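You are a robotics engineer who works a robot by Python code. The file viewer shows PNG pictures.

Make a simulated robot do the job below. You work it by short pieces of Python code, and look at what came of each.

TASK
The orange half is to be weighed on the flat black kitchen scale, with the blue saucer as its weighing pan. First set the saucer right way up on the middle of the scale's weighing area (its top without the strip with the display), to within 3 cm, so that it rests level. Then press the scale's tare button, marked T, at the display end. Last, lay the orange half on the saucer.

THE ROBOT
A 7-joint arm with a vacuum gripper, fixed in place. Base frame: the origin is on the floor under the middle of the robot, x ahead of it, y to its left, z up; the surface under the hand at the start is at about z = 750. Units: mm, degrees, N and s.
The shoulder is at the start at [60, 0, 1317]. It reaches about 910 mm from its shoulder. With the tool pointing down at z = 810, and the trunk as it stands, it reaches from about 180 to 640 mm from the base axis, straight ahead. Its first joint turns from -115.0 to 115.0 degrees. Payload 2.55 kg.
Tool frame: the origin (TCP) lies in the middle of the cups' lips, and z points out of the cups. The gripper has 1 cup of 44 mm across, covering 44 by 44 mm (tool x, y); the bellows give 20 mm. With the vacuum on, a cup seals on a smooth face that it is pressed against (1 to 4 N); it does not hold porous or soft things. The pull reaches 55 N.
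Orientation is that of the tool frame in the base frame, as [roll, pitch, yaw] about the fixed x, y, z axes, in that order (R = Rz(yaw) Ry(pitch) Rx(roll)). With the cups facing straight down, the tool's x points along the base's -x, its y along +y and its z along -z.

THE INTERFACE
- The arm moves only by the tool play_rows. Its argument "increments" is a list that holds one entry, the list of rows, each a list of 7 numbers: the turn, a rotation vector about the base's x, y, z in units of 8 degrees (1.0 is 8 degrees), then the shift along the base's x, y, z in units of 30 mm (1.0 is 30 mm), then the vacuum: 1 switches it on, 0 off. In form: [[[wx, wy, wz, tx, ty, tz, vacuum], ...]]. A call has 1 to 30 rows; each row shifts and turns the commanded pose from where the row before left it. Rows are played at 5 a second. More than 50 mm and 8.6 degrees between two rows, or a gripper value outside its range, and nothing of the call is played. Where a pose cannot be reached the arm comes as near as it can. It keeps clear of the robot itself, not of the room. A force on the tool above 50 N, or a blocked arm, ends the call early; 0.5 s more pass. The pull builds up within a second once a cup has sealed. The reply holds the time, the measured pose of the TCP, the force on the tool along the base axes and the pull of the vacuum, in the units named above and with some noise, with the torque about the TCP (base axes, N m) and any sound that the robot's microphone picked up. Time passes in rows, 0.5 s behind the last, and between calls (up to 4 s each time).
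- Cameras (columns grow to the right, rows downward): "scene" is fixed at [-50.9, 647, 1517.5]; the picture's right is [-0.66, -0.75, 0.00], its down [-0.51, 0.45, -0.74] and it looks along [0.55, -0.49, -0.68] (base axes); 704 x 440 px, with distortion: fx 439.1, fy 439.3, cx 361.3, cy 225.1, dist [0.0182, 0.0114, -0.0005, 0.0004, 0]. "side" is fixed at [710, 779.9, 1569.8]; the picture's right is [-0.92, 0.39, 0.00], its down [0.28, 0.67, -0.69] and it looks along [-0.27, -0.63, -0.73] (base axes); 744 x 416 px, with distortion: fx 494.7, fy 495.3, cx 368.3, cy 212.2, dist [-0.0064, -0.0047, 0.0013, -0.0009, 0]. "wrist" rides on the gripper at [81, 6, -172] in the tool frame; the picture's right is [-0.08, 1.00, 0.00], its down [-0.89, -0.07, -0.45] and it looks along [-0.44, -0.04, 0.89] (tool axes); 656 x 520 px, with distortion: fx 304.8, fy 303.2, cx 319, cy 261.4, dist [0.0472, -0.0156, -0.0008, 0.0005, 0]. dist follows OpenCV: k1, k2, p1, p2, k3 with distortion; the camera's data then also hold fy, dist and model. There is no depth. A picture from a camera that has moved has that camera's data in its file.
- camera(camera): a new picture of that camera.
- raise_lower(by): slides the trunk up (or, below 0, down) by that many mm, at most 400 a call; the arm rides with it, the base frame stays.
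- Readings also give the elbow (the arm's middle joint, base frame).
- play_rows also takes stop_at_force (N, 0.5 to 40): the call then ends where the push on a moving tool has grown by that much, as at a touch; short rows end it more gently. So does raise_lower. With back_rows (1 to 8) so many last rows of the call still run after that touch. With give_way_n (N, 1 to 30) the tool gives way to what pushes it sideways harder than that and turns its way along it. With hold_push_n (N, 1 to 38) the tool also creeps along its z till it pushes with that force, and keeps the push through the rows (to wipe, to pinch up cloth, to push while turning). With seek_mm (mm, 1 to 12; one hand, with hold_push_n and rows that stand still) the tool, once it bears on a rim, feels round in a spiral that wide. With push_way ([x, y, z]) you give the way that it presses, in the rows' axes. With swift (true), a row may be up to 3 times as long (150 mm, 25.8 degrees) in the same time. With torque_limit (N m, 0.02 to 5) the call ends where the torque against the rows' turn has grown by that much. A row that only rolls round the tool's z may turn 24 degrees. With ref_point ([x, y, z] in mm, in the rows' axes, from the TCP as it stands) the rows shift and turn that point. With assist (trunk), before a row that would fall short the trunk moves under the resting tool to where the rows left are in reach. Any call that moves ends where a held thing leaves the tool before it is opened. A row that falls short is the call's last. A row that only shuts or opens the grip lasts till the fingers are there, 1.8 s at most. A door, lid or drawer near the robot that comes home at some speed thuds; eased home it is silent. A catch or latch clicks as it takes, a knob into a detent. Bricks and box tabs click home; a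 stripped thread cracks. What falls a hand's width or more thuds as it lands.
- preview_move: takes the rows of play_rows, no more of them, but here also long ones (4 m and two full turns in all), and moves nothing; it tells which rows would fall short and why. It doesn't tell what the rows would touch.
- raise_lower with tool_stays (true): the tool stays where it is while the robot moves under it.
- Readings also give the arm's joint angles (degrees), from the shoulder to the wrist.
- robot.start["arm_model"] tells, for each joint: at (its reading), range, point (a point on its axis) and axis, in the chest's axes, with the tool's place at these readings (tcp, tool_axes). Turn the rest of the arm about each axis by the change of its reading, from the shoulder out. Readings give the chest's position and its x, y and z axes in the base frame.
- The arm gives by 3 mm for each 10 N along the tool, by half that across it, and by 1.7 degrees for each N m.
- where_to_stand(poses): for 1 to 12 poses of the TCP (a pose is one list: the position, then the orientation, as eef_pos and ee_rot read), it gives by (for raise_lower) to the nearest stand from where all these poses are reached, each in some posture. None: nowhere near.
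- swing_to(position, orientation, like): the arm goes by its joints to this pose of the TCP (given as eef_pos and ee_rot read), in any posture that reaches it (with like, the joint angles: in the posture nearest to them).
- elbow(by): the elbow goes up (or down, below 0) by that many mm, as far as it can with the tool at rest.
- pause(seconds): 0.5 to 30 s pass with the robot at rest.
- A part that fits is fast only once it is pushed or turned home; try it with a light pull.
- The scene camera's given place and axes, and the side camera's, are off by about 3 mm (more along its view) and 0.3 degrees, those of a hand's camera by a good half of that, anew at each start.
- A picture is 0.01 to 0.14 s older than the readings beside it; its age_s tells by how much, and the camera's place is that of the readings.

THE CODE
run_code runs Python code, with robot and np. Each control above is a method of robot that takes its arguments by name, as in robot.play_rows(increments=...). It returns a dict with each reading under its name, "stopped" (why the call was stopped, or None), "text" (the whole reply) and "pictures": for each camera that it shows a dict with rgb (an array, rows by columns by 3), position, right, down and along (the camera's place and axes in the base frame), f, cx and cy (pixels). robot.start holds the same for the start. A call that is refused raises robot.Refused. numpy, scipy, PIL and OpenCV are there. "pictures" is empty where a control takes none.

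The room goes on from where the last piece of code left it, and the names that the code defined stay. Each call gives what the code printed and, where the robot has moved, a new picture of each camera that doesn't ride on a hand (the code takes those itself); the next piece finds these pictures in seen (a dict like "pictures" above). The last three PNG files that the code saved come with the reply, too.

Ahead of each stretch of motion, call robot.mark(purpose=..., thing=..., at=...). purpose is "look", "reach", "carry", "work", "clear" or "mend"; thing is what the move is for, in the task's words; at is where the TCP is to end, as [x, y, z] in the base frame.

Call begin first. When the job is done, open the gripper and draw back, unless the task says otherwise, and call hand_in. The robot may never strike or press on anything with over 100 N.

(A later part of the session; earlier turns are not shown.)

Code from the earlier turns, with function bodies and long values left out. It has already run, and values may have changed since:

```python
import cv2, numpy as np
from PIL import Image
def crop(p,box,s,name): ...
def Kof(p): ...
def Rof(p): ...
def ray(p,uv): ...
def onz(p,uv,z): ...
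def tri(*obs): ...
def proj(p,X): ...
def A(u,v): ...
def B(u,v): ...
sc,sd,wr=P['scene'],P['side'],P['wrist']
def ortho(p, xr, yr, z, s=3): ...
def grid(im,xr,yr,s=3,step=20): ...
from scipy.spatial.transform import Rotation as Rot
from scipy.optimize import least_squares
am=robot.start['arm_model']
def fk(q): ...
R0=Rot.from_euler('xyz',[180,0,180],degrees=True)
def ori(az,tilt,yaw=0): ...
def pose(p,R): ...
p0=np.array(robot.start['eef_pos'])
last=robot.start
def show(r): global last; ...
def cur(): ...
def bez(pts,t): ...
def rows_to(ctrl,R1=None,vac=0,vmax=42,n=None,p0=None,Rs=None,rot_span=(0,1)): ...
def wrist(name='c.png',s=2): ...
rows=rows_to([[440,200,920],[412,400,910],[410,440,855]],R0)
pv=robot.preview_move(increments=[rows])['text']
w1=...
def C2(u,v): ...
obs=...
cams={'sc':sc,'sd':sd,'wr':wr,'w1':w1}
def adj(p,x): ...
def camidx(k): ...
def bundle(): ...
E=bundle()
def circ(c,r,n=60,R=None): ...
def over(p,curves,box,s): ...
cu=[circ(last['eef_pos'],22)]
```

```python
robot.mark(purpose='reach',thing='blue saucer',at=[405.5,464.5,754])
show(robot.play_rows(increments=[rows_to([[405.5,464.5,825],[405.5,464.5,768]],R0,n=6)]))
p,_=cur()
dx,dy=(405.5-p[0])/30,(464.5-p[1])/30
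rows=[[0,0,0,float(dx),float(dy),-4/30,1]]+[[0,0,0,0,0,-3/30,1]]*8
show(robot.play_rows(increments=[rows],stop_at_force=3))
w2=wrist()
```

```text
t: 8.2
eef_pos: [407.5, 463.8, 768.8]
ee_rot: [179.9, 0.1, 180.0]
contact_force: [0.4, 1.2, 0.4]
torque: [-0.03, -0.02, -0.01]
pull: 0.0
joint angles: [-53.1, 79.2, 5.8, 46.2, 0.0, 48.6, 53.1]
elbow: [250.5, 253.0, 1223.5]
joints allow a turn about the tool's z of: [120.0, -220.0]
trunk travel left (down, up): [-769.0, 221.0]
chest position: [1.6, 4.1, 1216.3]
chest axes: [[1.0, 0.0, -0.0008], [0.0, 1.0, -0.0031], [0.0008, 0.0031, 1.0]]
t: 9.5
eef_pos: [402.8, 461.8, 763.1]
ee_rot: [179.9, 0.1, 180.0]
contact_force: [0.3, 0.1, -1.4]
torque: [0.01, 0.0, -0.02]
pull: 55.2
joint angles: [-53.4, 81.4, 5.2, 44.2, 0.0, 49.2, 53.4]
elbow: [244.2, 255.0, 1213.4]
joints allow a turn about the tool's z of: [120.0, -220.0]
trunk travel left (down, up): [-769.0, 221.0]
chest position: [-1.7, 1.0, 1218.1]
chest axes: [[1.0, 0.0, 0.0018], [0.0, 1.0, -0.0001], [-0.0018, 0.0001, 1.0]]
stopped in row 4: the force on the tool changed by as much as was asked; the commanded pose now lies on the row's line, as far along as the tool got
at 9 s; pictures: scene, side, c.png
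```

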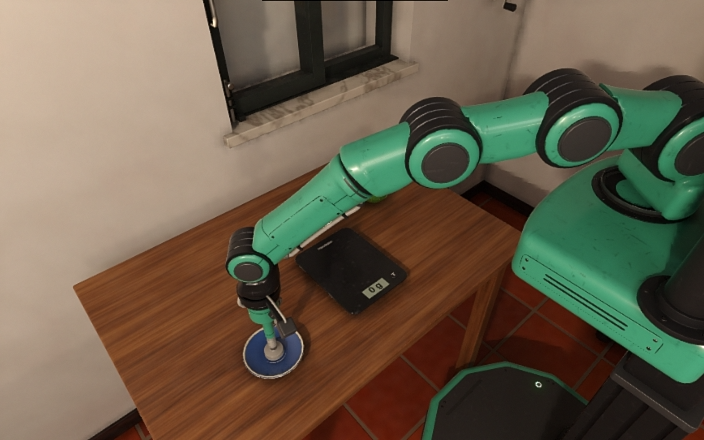

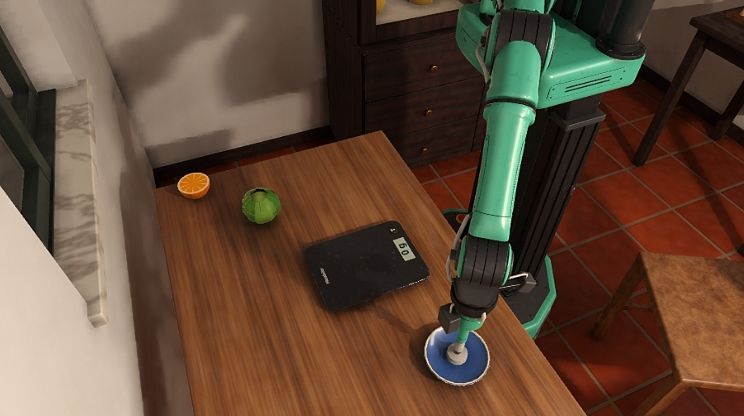

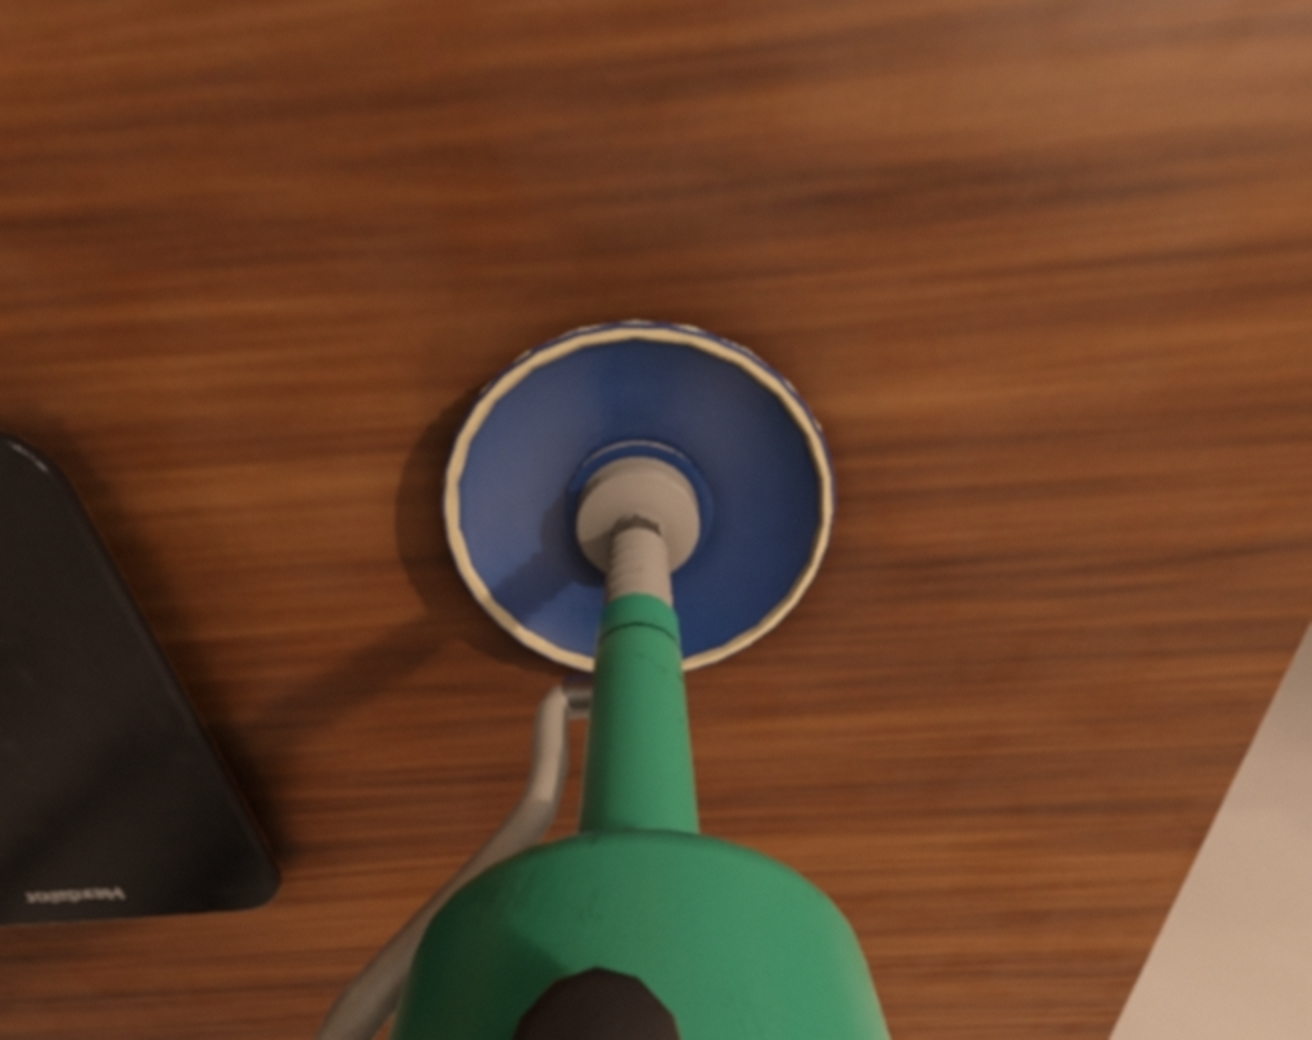

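```python
robot.mark(purpose='carry',thing='blue saucer',at=[493,212,774])
rows=rows_to([[403,462,860],[493,212,880],[493,212,788]],R0,vac=1,vmax=36)
pv=robot.preview_move(increments=[rows])['text'];print(pv,len(rows))
if pv.startswith('every'):
    show(robot.play_rows(increments=[rows]))
    w3=wrist()
```

```text
every row is in reach 13
t: 13.2
eef_pos: [494.3, 214.2, 785.8]
ee_rot: [179.9, 0.1, 180.0]
contact_force: [0.7, 0.1, -0.5]
torque: [-0.02, -0.01, -0.02]
pull: 54.8
joint angles: [-26.1, 56.0, 19.4, 73.3, 0.0, 31.3, 26.2]
elbow: [320.0, 131.1, 1309.6]
joints allow a turn about the tool's z of: [140.0, -190.0]
trunk travel left (down, up): [-769.0, 221.0]
chest position: [-3.6, 1.0, 1217.0]
chest axes: [[1.0, 0.0, 0.0022], [0.0, 1.0, -0.0006], [-0.0022, 0.0006, 1.0]]
at 13 s; pictures: scene, side, c.png
```

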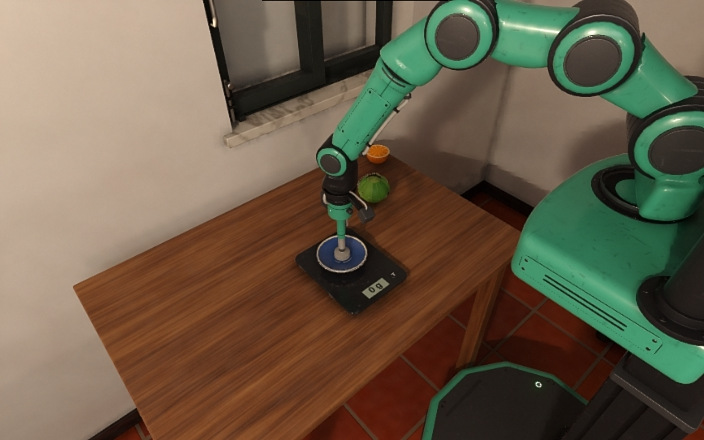

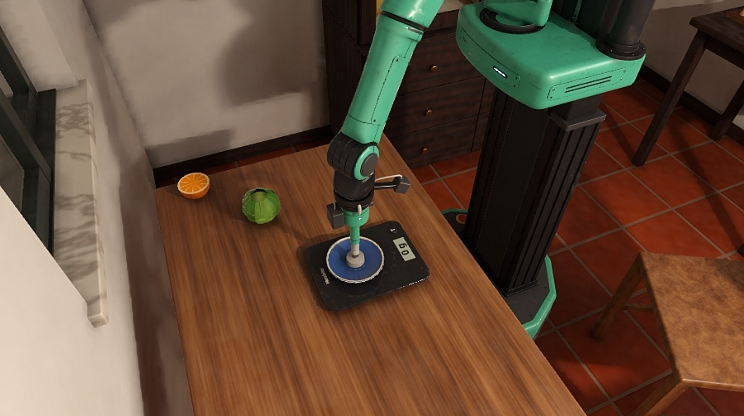

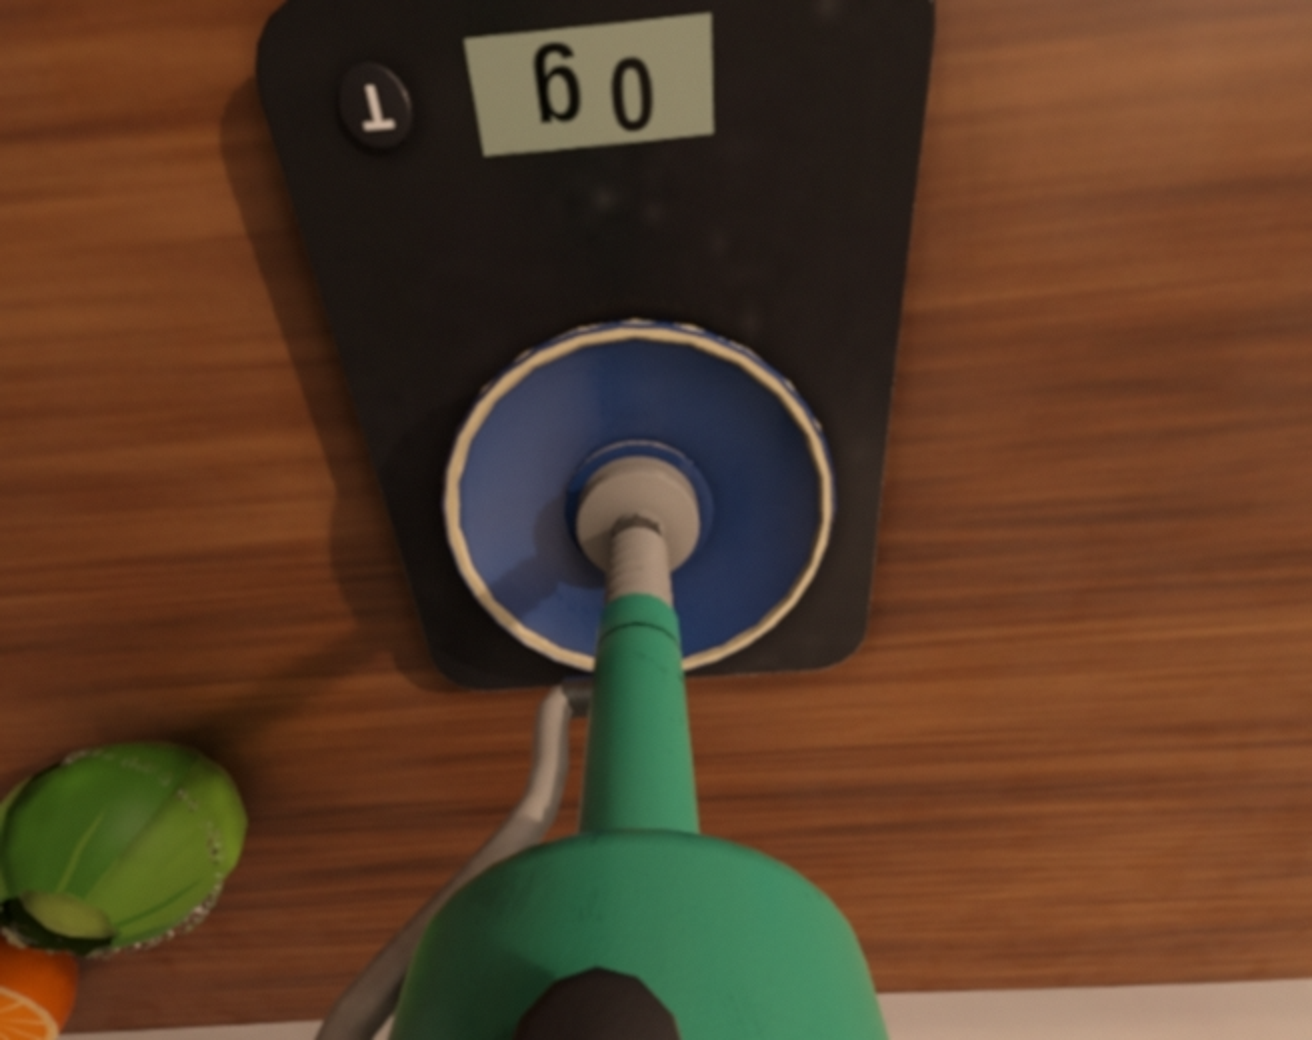

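```python
cams['w3']=w3
obs['T']['w3']=C2(375,105)
obs['d0']['w3']=C2(714,134);obs['d1']['w3']=C2(712,12);obs['d2']['w3']=C2(464,38);obs['d3']['w3']=C2(484,157)
E=bundle()
rows=[[0,0,0,-1/30,-1.5/30,-3/30,1]]+[[0,0,0,0,0,-2.5/30,1]]*9
show(robot.play_rows(increments=[rows],stop_at_force=2.5))
w4=wrist()
```

```text
[[ 0.03 -0.24 -0.08  1.69 -0.51  3.59]
 [-0.01 -0.1  -0.    1.61  0.96 -4.39]
 [ 0.06  0.04 -0.24 -0.03  0.31  0.4 ]] 0.5477652482083594
dot [405.7 464.5 756.7]
T [384.4 157.8 771.8]
orange [ 754.4 -141.2  787.3]
logo [560.8 212.2 768.8]
d0 [397.1 242.8 769.9]
d1 [372.5 242.9 768.8]
d2 [372.3 182.1 768.5]
d3 [397.1 182.1 769.5]
tc [842.4 696.4 752. ]
tc2 [ 252.  -192.8  751.1]
sill [932.4 232.  894.1]
t: 15.1
eef_pos: [494.0, 212.8, 772.4]
ee_rot: [179.9, 0.1, 180.0]
contact_force: [-0.4, 0.0, -1.3]
torque: [0.02, 0.0, -0.01]
pull: 54.9
joint angles: [-26.0, 57.9, 19.7, 72.1, 0.0, 30.3, 26.0]
elbow: [324.6, 125.7, 1298.3]
joints allow a turn about the tool's z of: [140.0, -190.0]
trunk travel left (down, up): [-769.0, 221.0]
chest position: [-3.6, 1.0, 1216.9]
chest axes: [[1.0, 0.0, 0.0022], [0.0, 1.0, -0.0005], [-0.0022, 0.0005, 1.0]]
stopped in row 7: the force on the tool changed by as much as was asked; the commanded pose now lies on the row's line, as far along as the tool got
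at 15 s; pictures: scene, side, c.png
```

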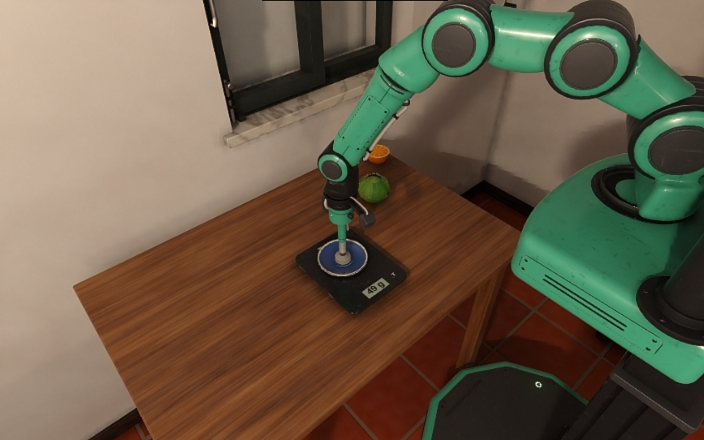

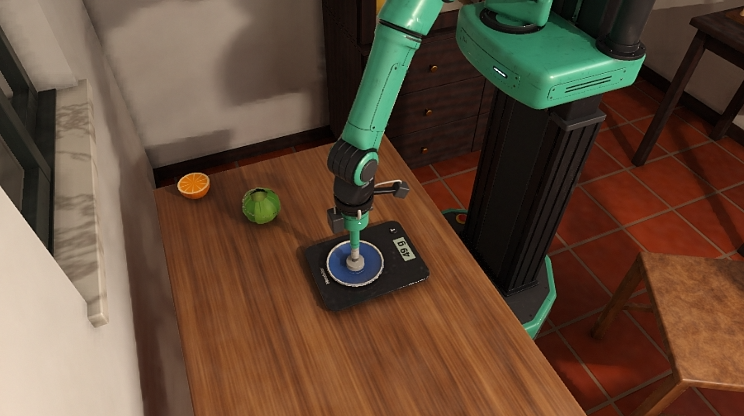

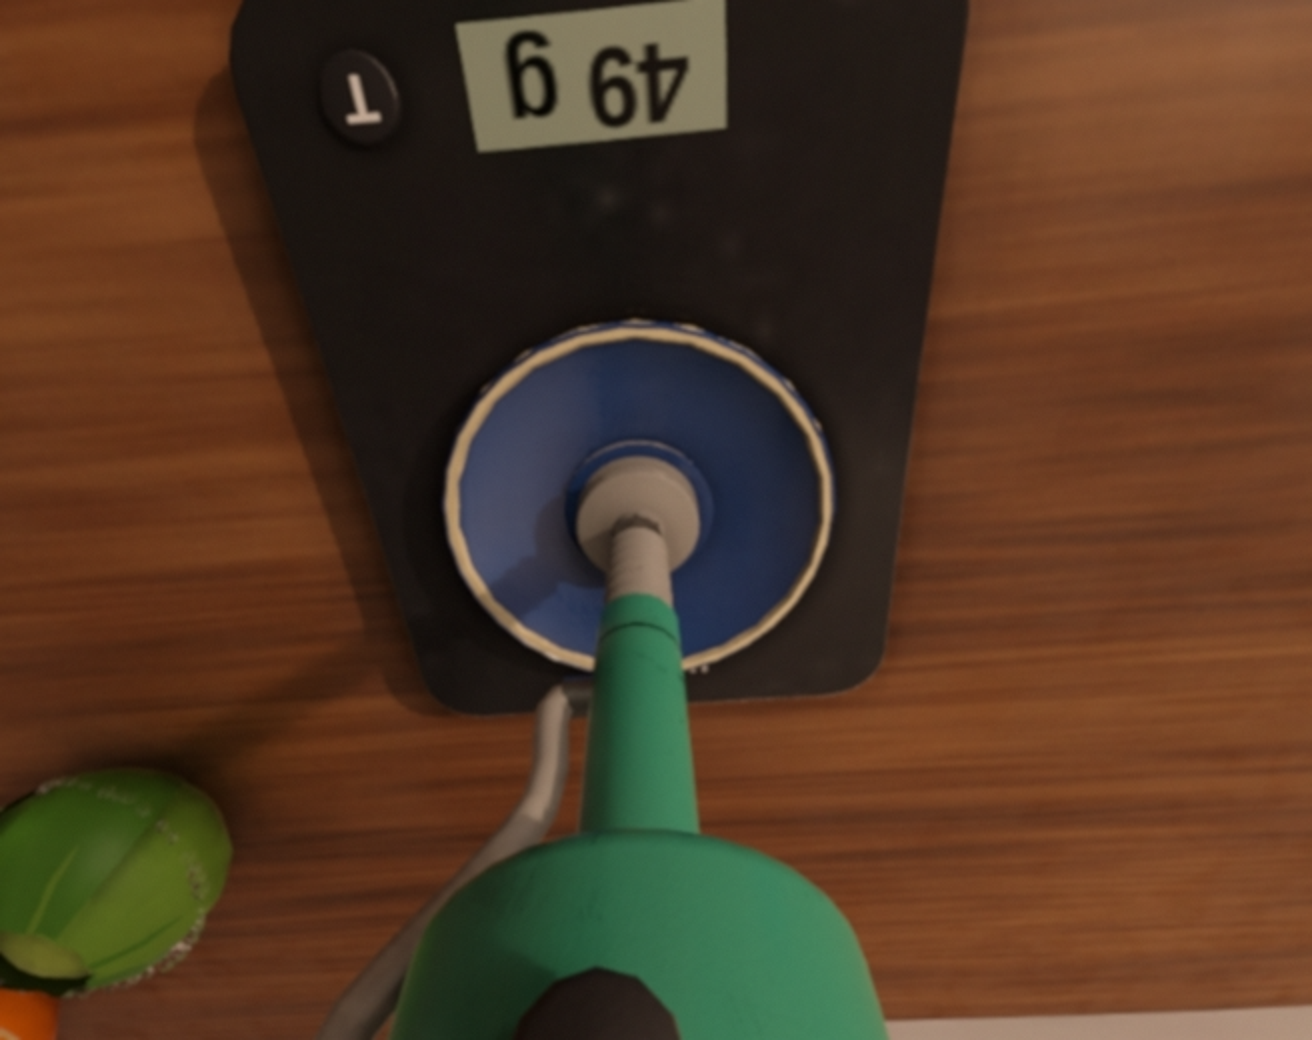

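```python
robot.mark(purpose='clear',thing='blue saucer',at=[494,213,773])
show(robot.play_rows(increments=[[[0,0,0,0,0,0,0]]]))
if last['pull']<3:
    robot.mark(purpose='reach',thing='tare button',at=[384.4,157.8,784])
    rows=rows_to([[494,213,850],[384.4,157.8,850],[384.4,157.8,784]],R0,vac=0,vmax=28)
    pv=robot.preview_move(increments=[rows+[[0,0,0,0,0,-1,0]]])['text'];print(pv,len(rows))
    if pv.startswith('every'):
        show(robot.play_rows(increments=[rows]))
w5=wrist()
```

```text
t: 16.8
eef_pos: [493.1, 214.0, 772.9]
ee_rot: [-180.0, 0.1, 180.0]
contact_force: [-0.2, -0.3, -0.5]
mean force: [-0.07, 0.05, -0.19]
torque: [-0.03, -0.01, -0.02]
pull: 0.1
joint angles: [-26.1, 56.8, 20.2, 73.3, -0.1, 29.5, 26.2]
elbow: [321.5, 127.1, 1302.6]
joints allow a turn about the tool's z of: [140.0, -190.0]
trunk travel left (down, up): [-769.0, 221.0]
chest position: [2.2, 2.4, 1217.3]
chest axes: [[1.0, 0.0, -0.0011], [0.0, 1.0, -0.002], [0.0011, 0.002, 1.0]]
every row is in reach 9
t: 19.0
eef_pos: [384.8, 157.0, 784.7]
ee_rot: [-180.0, 0.1, 180.0]
contact_force: [0.2, 1.0, 0.5]
torque: [-0.01, 0.01, 0.03]
pull: 0.0
joint angles: [-25.7, 38.6, 31.6, 97.6, -0.2, 12.0, 25.9]
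elbow: [288.2, 112.5, 1361.4]
joints allow a turn about the tool's z of: [140.0, -190.0]
trunk travel left (down, up): [-769.0, 221.0]
chest position: [2.0, 2.3, 1217.3]
chest axes: [[1.0, 0.0, -0.0009], [0.0, 1.0, -0.0019], [0.0009, 0.0019, 1.0]]
at 19 s; pictures: scene, side, c.png
```

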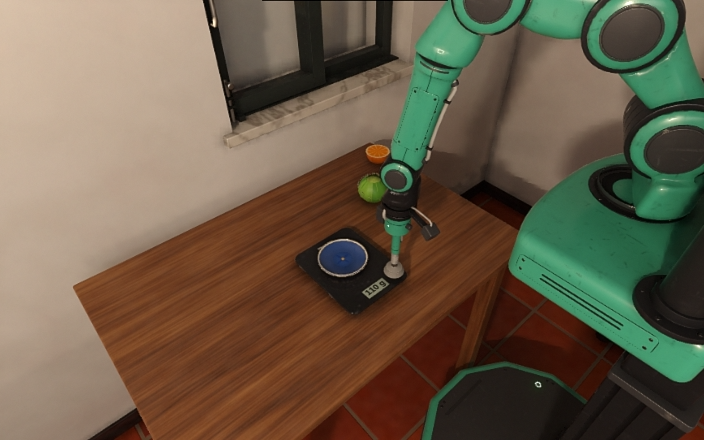

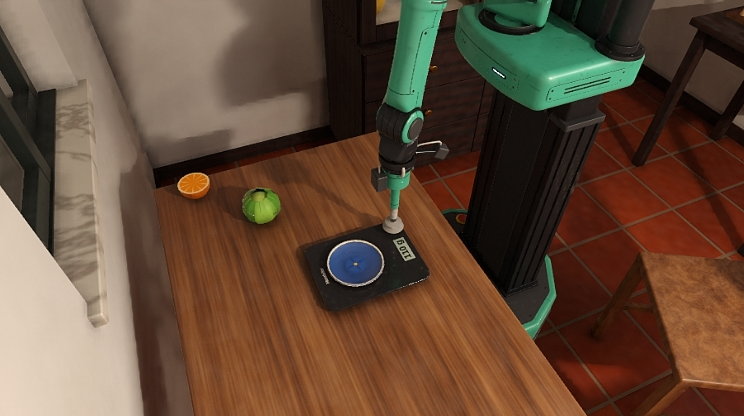

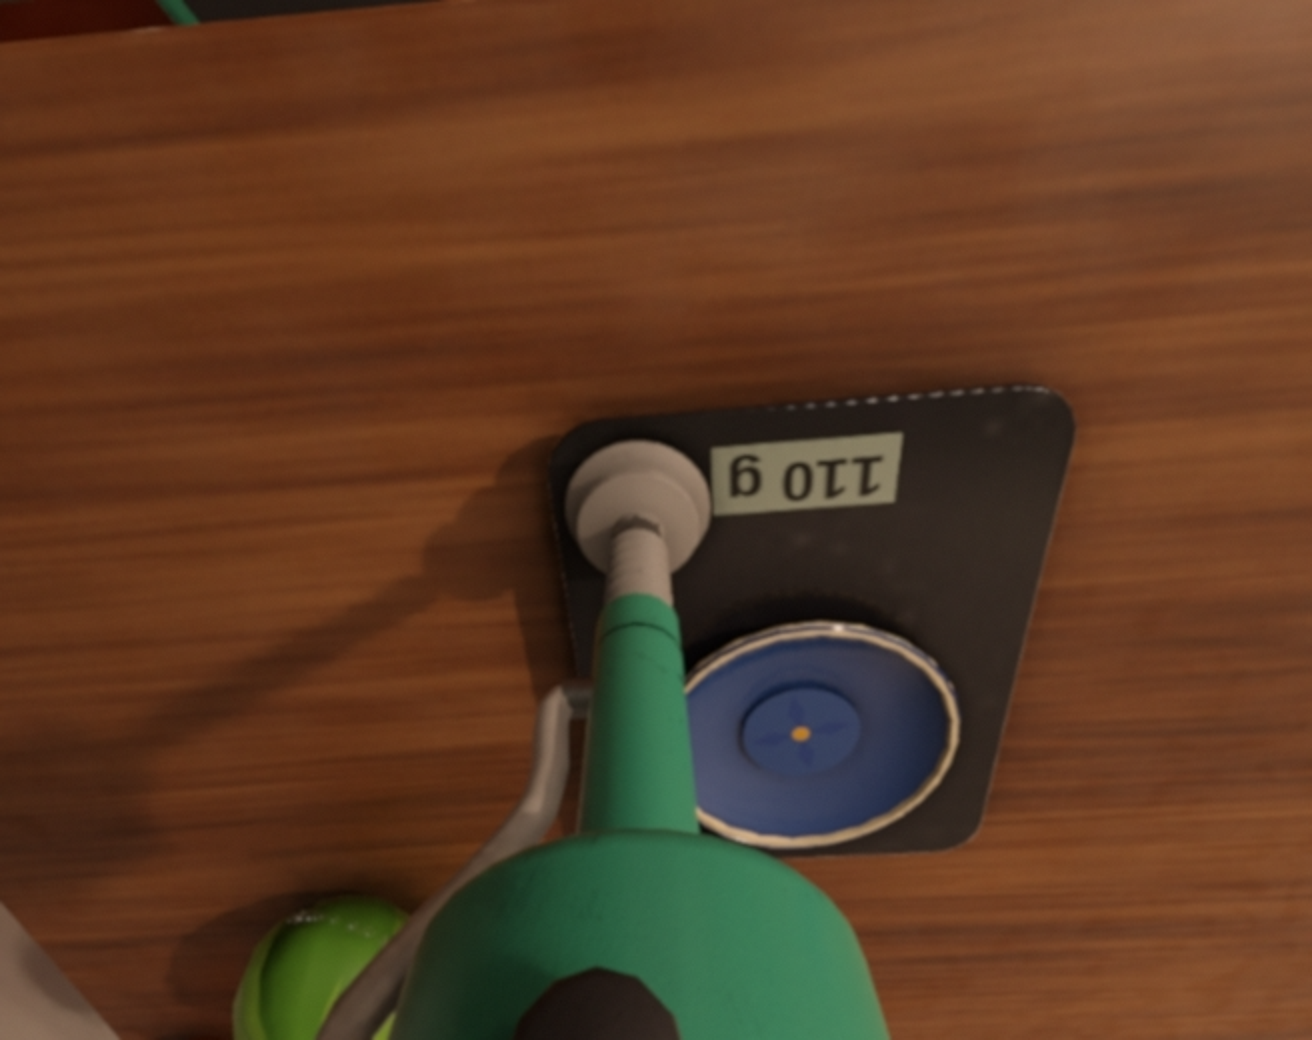

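```python
robot.mark(purpose='work',thing='tare button',at=[384.4,157.8,768])
rows=[[0,0,0,0,0.5/30,-5/30,0],[0,0,0,0,0,-4/30,0]]+[[0,0,0,0,0,-2.5/30,0]]*10+[[0,0,0,0,0,8/30,0],[0,0,0,0,0,16/30,0],[0,0,0,0,0,12/30,0]]
show(robot.play_rows(increments=[rows],stop_at_force=6,back_rows=3))
w6=wrist()
```

```text
t: 23.3
eef_pos: [384.9, 155.6, 785.3]
ee_rot: [-180.0, 0.1, 180.0]
contact_force: [0.3, -0.8, 0.6]
torque: [0.02, -0.03, 0.02]
pull: 0.0
joint angles: [-25.5, 38.2, 31.8, 97.8, -0.2, 12.0, 25.7]
elbow: [292.0, 109.7, 1359.4]
joints allow a turn about the tool's z of: [140.0, -190.0]
trunk travel left (down, up): [-769.0, 221.0]
chest position: [1.8, 2.2, 1217.3]
chest axes: [[1.0, 0.0, -0.0008], [0.0, 1.0, -0.0018], [0.0008, 0.0018, 1.0]]
at 23 s; pictures: scene, side, c.png
```

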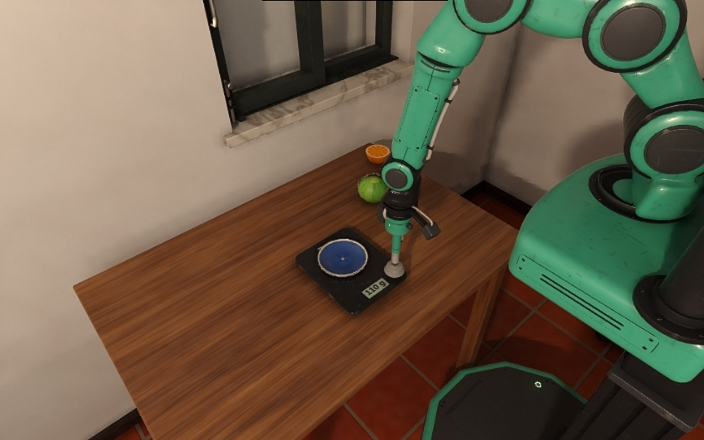

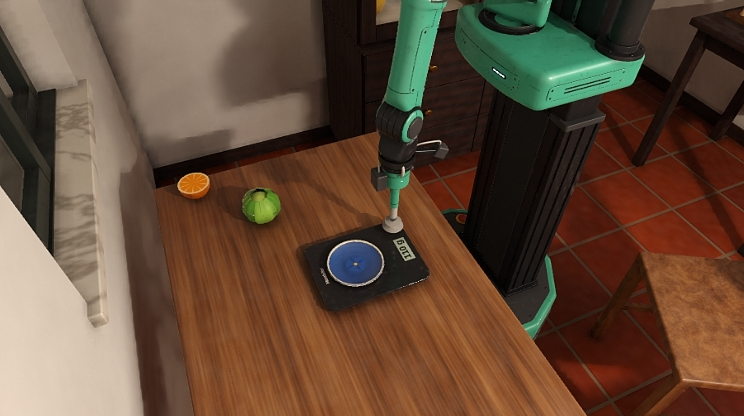

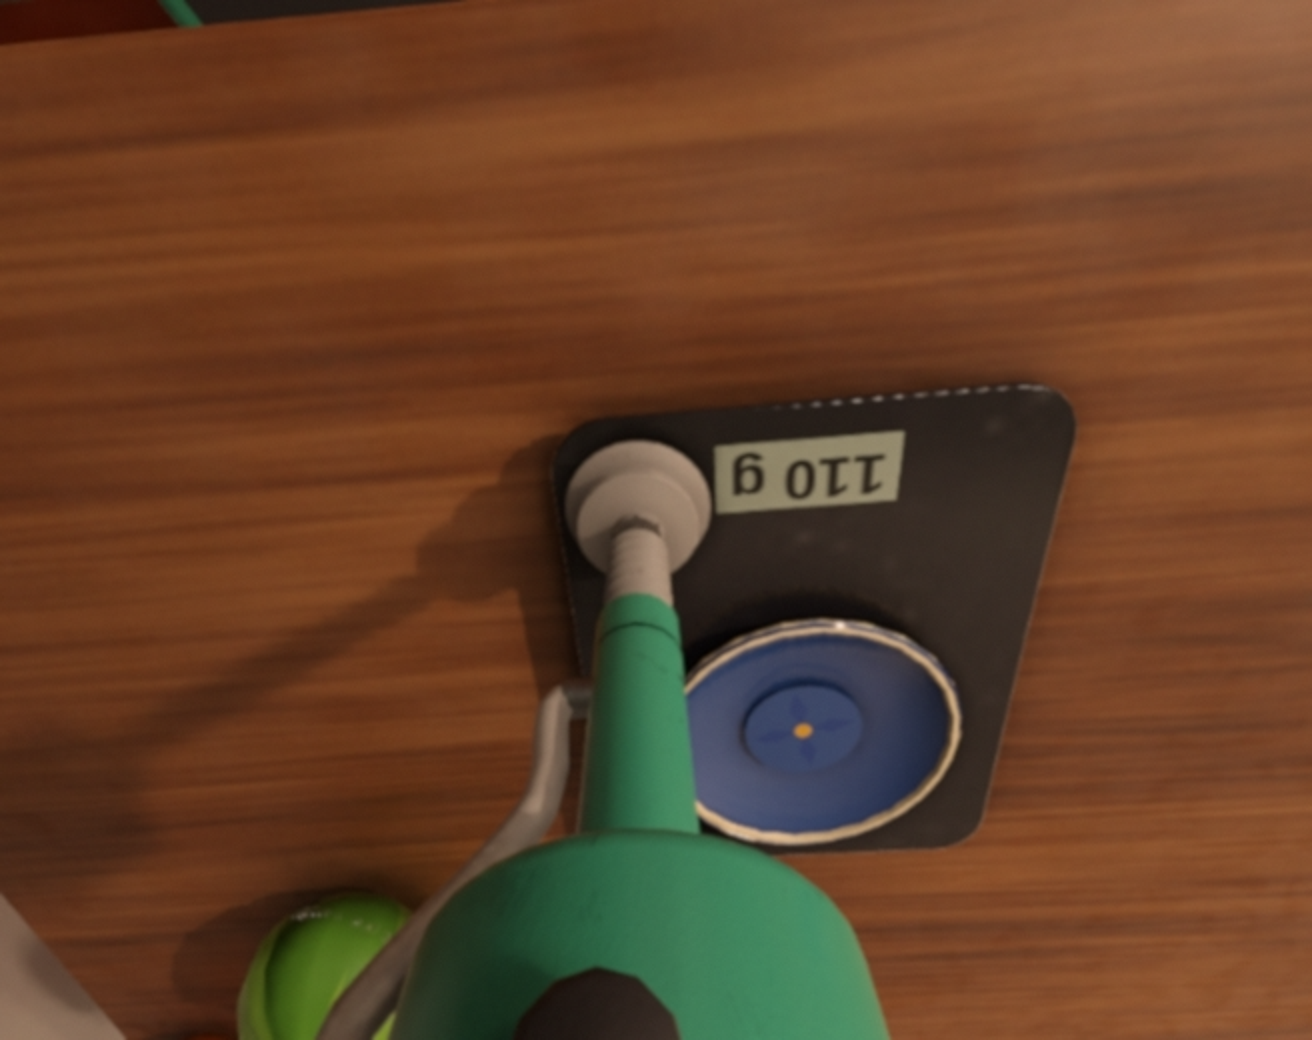

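```python
r=robot.camera(camera='wrist');print(r['text']);crop(r['pictures']['wrist'],(260,170,560,440),3,'c.png')
```

```text
taken
at 23 s; pictures: c.png
```

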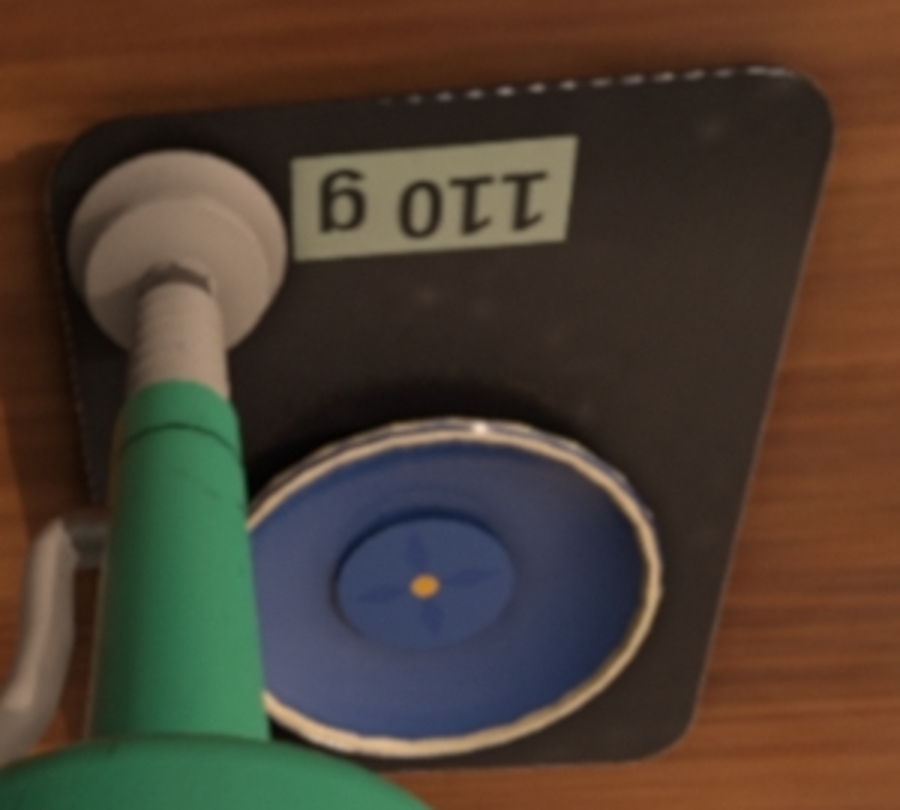

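```python
robot.mark(purpose='mend',thing='tare button',at=[384.4,157.8,746])
rows=[[0,0,0,0,0.3/30,-5/30,0]]*5+[[0,0,0,0,0,-2/30,0]]*13+[[0,0,0,0,0,10/30,0],[0,0,0,0,0,20/30,0],[0,0,0,0,0,14/30,0]]
show(robot.play_rows(increments=[rows],stop_at_force=9,back_rows=3))
w6=wrist()
```

```text
t: 27.8
eef_pos: [385.1, 158.1, 793.2]
ee_rot: [-179.8, 0.0, -180.0]
contact_force: [-0.1, 0.1, -0.8]
torque: [-0.01, -0.03, -0.01]
pull: 0.1
joint angles: [-25.9, 37.0, 31.7, 98.2, -0.4, 13.1, 26.3]
elbow: [288.5, 109.8, 1367.9]
joints allow a turn about the tool's z of: [140.0, -190.0]
a touch in row 15; it went on from row 19
trunk travel left (down, up): [-770.0, 220.0]
chest position: [1.8, 2.3, 1217.3]
chest axes: [[1.0, 0.0, -0.0008], [0.0, 1.0, -0.0019], [0.0008, 0.0019, 1.0]]
at 28 s; pictures: scene, side, c.png
```

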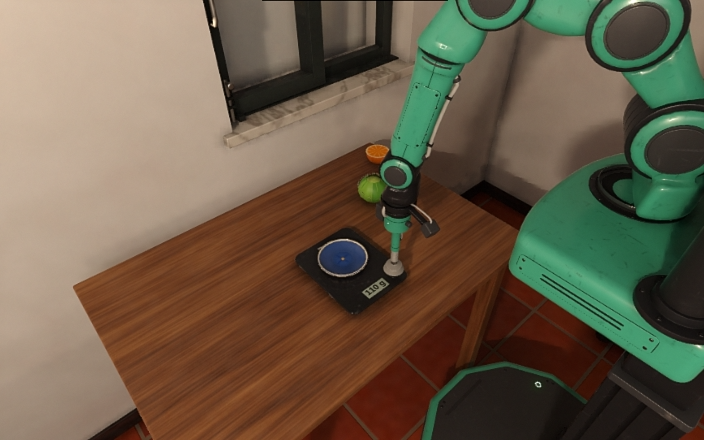

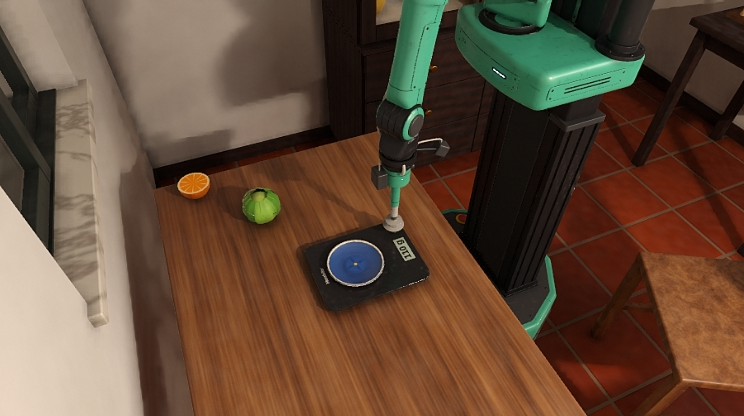

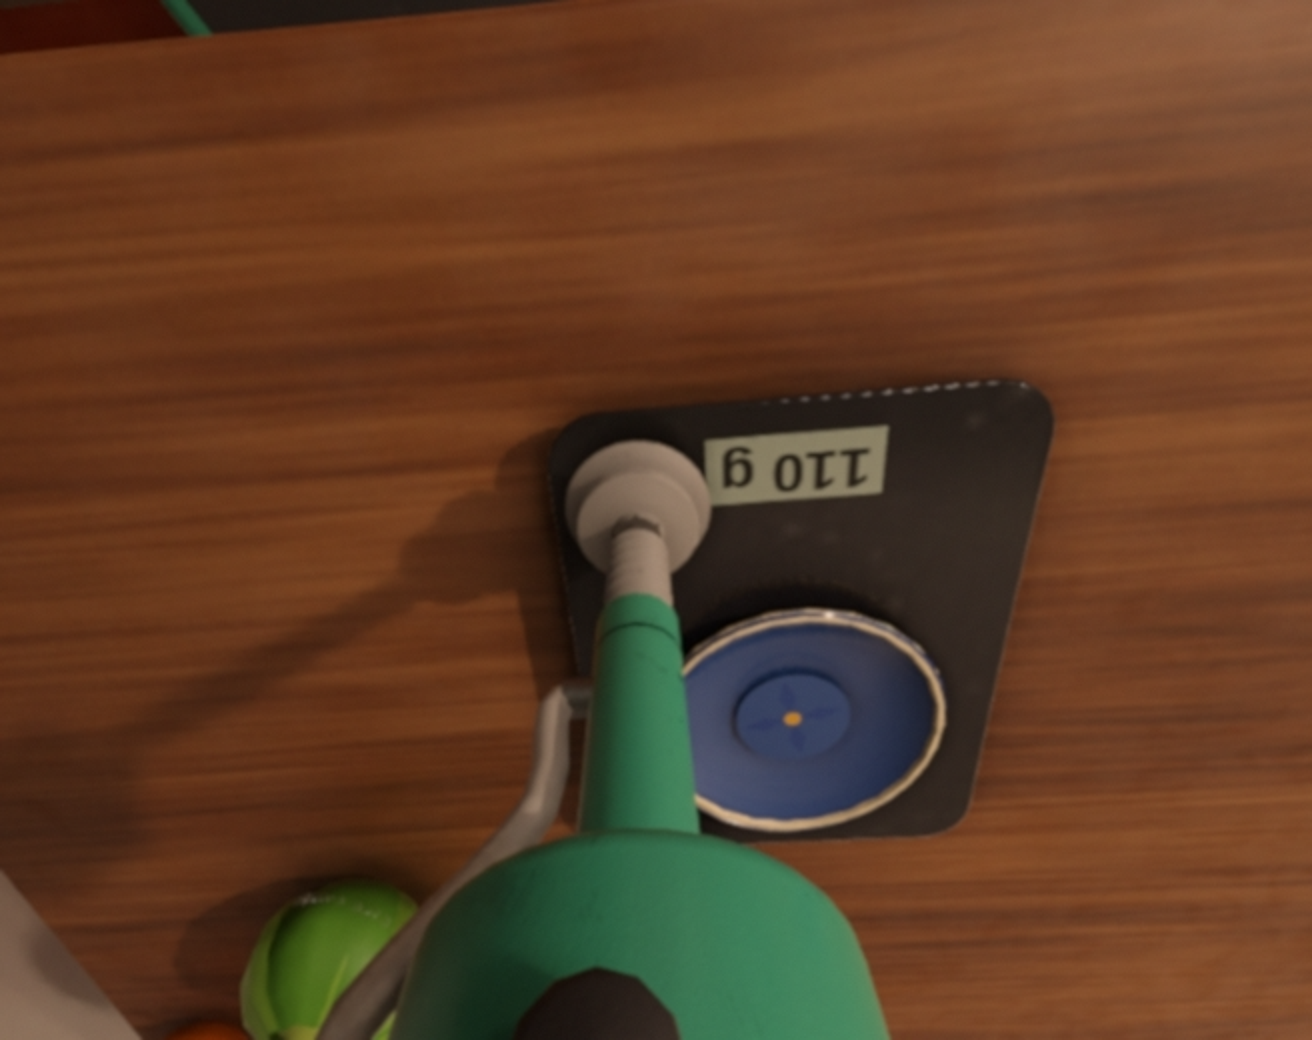

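```python
show(robot.pause(seconds=1.5))
r=robot.camera(camera='wrist');crop(r['pictures']['wrist'],(260,170,560,440),3,'c.png')
im=w4['rgb'][0:110,120:250].astype(float)
Image.fromarray(np.clip(im*3,0,255).astype(np.uint8)).resize((1040,880),Image.BICUBIC).save('a.png')
```

```text
t: 29.3
eef_pos: [385.1, 158.0, 793.0]
ee_rot: [-179.8, 0.0, -180.0]
contact_force: [-0.7, 0.5, 0.1]
mean force: [-0.06, -0.08, -0.27]
torque: [0.0, 0.01, 0.02]
pull: 0.0
joint angles: [-25.9, 37.0, 31.7, 98.2, -0.4, 13.1, 26.3]
elbow: [285.6, 111.2, 1365.0]
trunk travel left (down, up): [-770.0, 220.0]
chest position: [1.8, 2.2, 1217.3]
chest axes: [[1.0, 0.0, -0.0008], [0.0, 1.0, -0.0018], [0.0008, 0.0018, 1.0]]
at 29 s; pictures: scene, side, c.png, a.png
```

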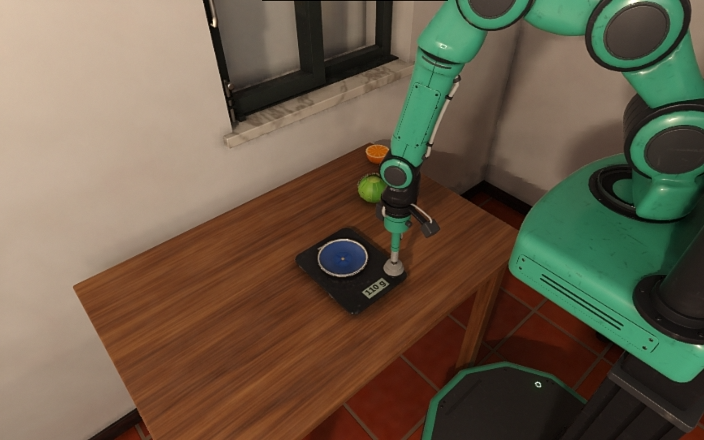

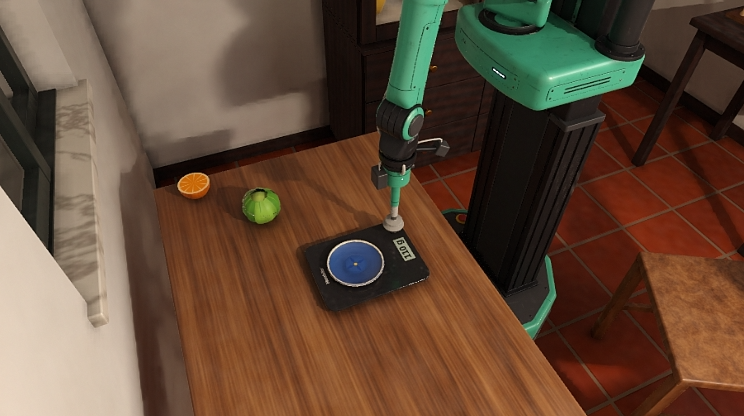

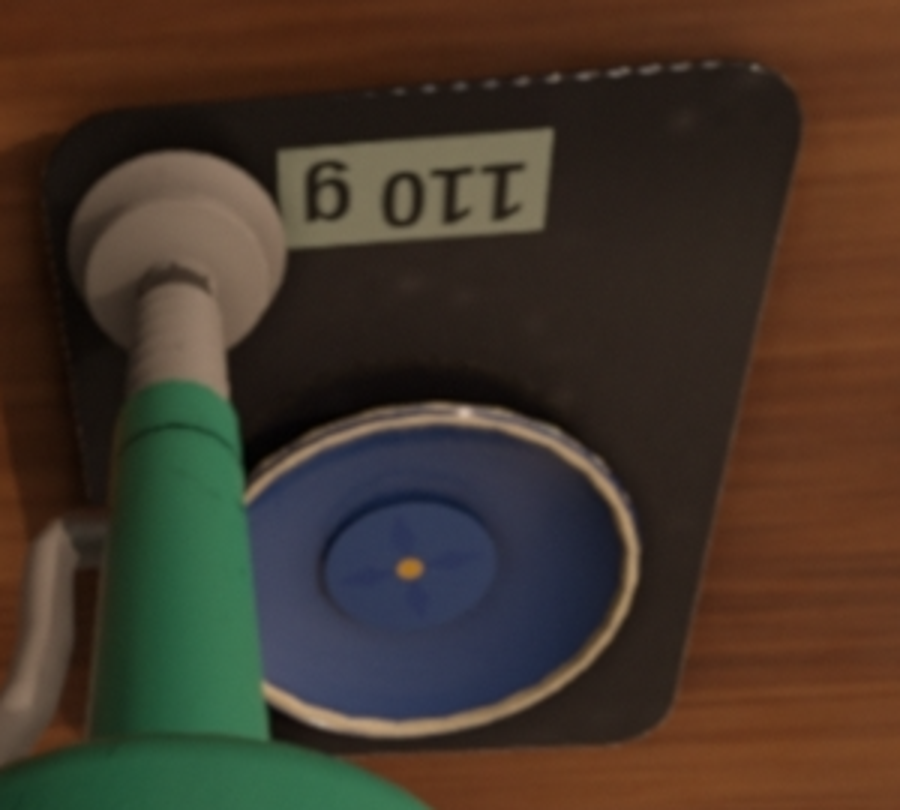

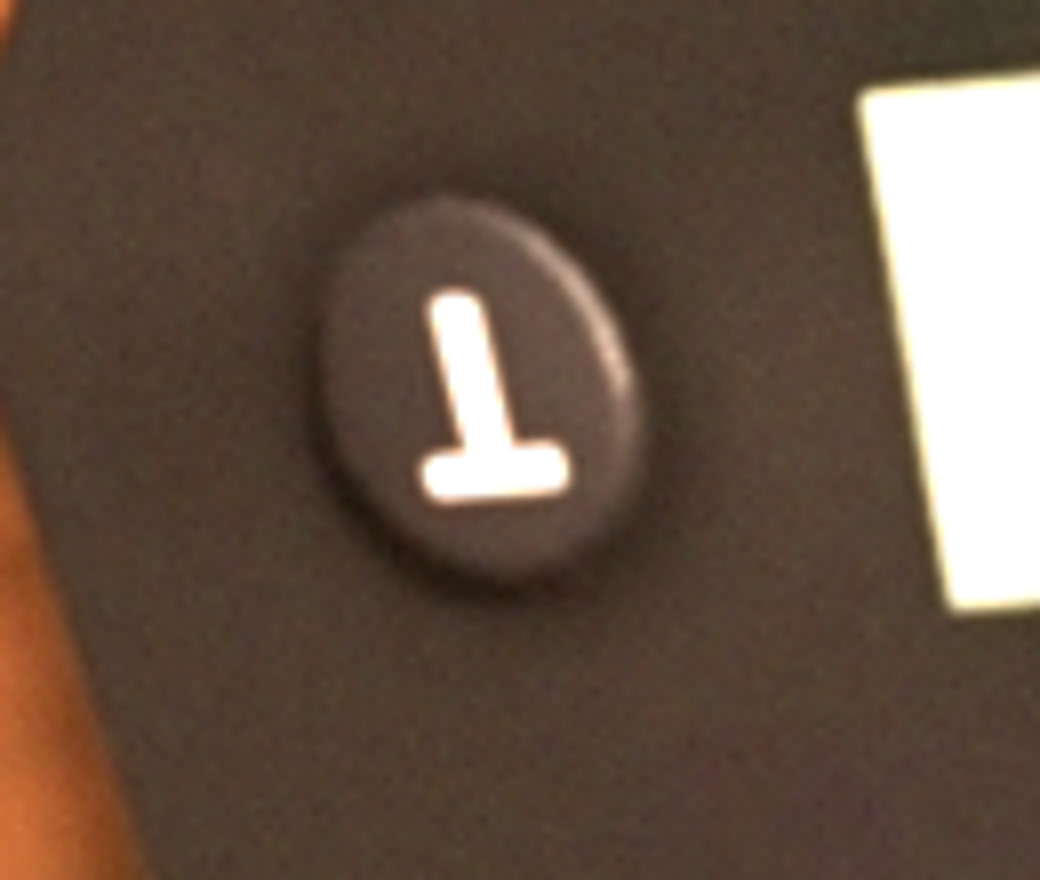

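```python
sca,sda=adj(seen['scene'],E[0]),adj(seen['side'],E[1])
print('chest corner',tri((sca,(513,270)),(sda,(543,108))), 'vent front',tri((sca,(521,260)),(sda,(551,93))))
print('saucer',onz(adj(w6,E[2]),C2(793,718),774.5))
w4a=adj(w4,E[2])
for uv in [(445,195),(640,420),(510,580),(322,370),(480,388)]: print(onz(w4a,(120+(uv[0]+.5)/8-.5,(uv[1]+.5)/8-.5),771.5).round(1))
Rp=ori(0,22); zt=Rp.apply([0,0,1]); xt=Rp.apply([1,0,0])
Tb=np.array([384.4,157.8,771.8]); touch=Tb-21*xt; pre=touch-8*zt
print(touch,pre,'camera',pre+Rp.apply([81,6,-172]))
rows=rows_to([pre],Rp,n=5)
print(robot.preview_move(increments=[rows+[[0,0,0,*map(float,zt*45/30),0]]])['text'])
```

```text
chest corner (array([ 116.1,  208.7, 1046.5]), [2.5, 2.5]) vent front (array([ 109.1,  211.1, 1076.5]), [1.0, 1.0])
saucer [496.41374606 213.31030731 774.5       ]
[375.1 159.9 771.5]
[386.  167.8 771.5]
[393.  158.1 771.5]
[382.4 150.4 771.5]
[383.8 159.1 771.5]
[403.87086095 157.8        779.66673846] [400.8740082 157.8       787.0842093] camera [261.33978191 163.8        916.21669822]
every row is in reach
at 29 s; pictures: scene, side
```

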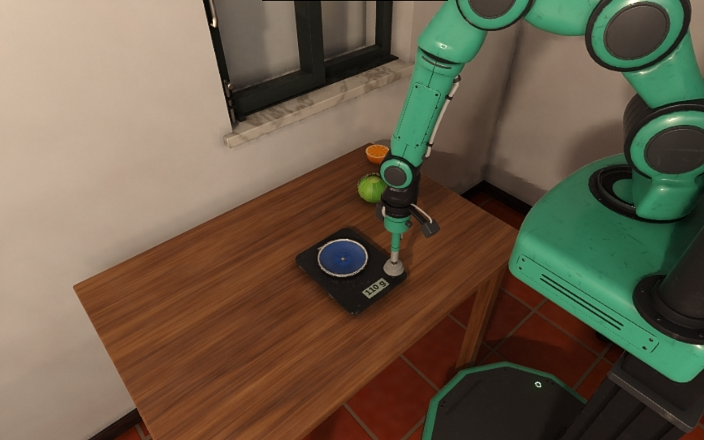

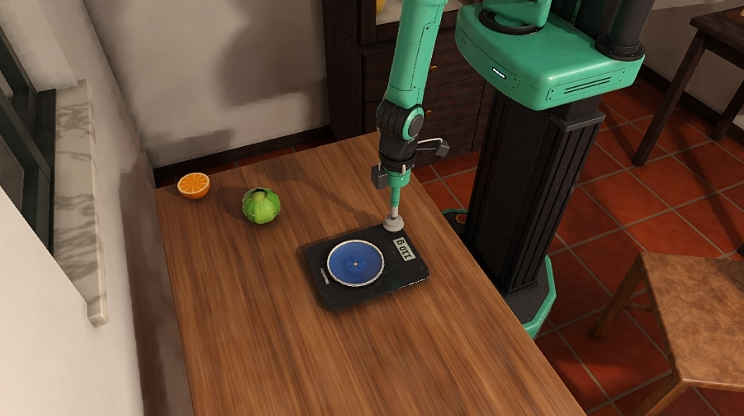

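```python
Tb=np.array([384.1,158.5,771.8]); touch=Tb-21*xt; pre=touch-8*zt
robot.mark(purpose='mend',thing='tare button',at=[float(v) for v in touch+20*zt])
show(robot.play_rows(increments=[rows_to([pre],Rp,n=5)]))
wa=robot.camera(camera='wrist')['pictures']['wrist']
def ax(d,v=0,z=None): return [0,0,0,*map(float,(zt if z is None else z)*d/30),v]
show(robot.play_rows(increments=[[ax(5)]*4+[ax(2)]*12],stop_at_force=8))
wb=robot.camera(camera='wrist')['pictures']['wrist']; sb=robot.camera(camera='side')['pictures']['side']
robot.mark(purpose='clear',thing='tare button',at=[float(v) for v in cur()[0]-40*zt])
show(robot.play_rows(increments=[[ax(-10),ax(-18),ax(-12)]]))
wc=robot.camera(camera='wrist')['pictures']['wrist']
Image.fromarray(np.hstack([over(p,[],(260,160,480,400),3) for p in (wa,wb,wc)])).save('c.png')
crop(sb,(320,160,460,290),6,'a.png')
```

```text
t: 30.7
eef_pos: [400.6, 159.7, 785.7]
ee_rot: [-180.0, 21.7, -179.7]
contact_force: [0.0, -0.6, 0.5]
torque: [0.02, 0.01, -0.01]
pull: 0.0
joint angles: [-33.4, -1.9, 96.3, 66.5, -86.6, 11.6, 117.8]
elbow: [182.6, 84.4, 1326.1]
joints allow a turn about the tool's z of: [50.0, -350.0]
trunk travel left (down, up): [-770.0, 220.0]
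chest position: [1.1, 2.7, 1218.4]
chest axes: [[1.0, 0.0, -0.0003], [0.0, 1.0, -0.0018], [0.0003, 0.0018, 1.0]]
t: 34.2
eef_pos: [414.0, 158.2, 755.5]
ee_rot: [180.0, 21.4, -179.9]
contact_force: [0.3, 0.5, 6.5]
torque: [0.01, 0.2, -0.02]
pull: 0.1
joint angles: [-31.7, 13.1, 87.2, 64.8, -108.6, 11.5, 138.8]
elbow: [216.6, 94.8, 1306.6]
joints allow a turn about the tool's z of: [50.0, -360.0]
trunk travel left (down, up): [-769.0, 221.0]
chest position: [-0.0, 1.9, 1217.7]
chest axes: [[1.0, 0.0, 0.0], [0.0, 1.0, -0.0015], [0.0, 0.0015, 1.0]]
heard: click
stopped in row 15: the force on the tool changed by as much as was asked; the commanded pose now lies on the row's line, as far along as the tool got
t: 35.7
eef_pos: [399.1, 158.2, 790.0]
ee_rot: [-179.9, 21.6, -179.8]
contact_force: [-0.4, -0.1, 0.3]
torque: [0.0, 0.03, 0.01]
pull: 0.0
joint angles: [-33.4, 3.8, 85.3, 75.7, -105.2, 12.0, 136.9]
elbow: [200.4, 94.3, 1342.5]
joints allow a turn about the tool's z of: [50.0, -350.0]
trunk travel left (down, up): [-769.0, 221.0]
chest position: [0.4, 2.1, 1217.7]
chest axes: [[1.0, 0.0, -0.0003], [0.0, 1.0, -0.0017], [0.0003, 0.0017, 1.0]]
at 36 s; pictures: scene, side, c.png, a.png
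```

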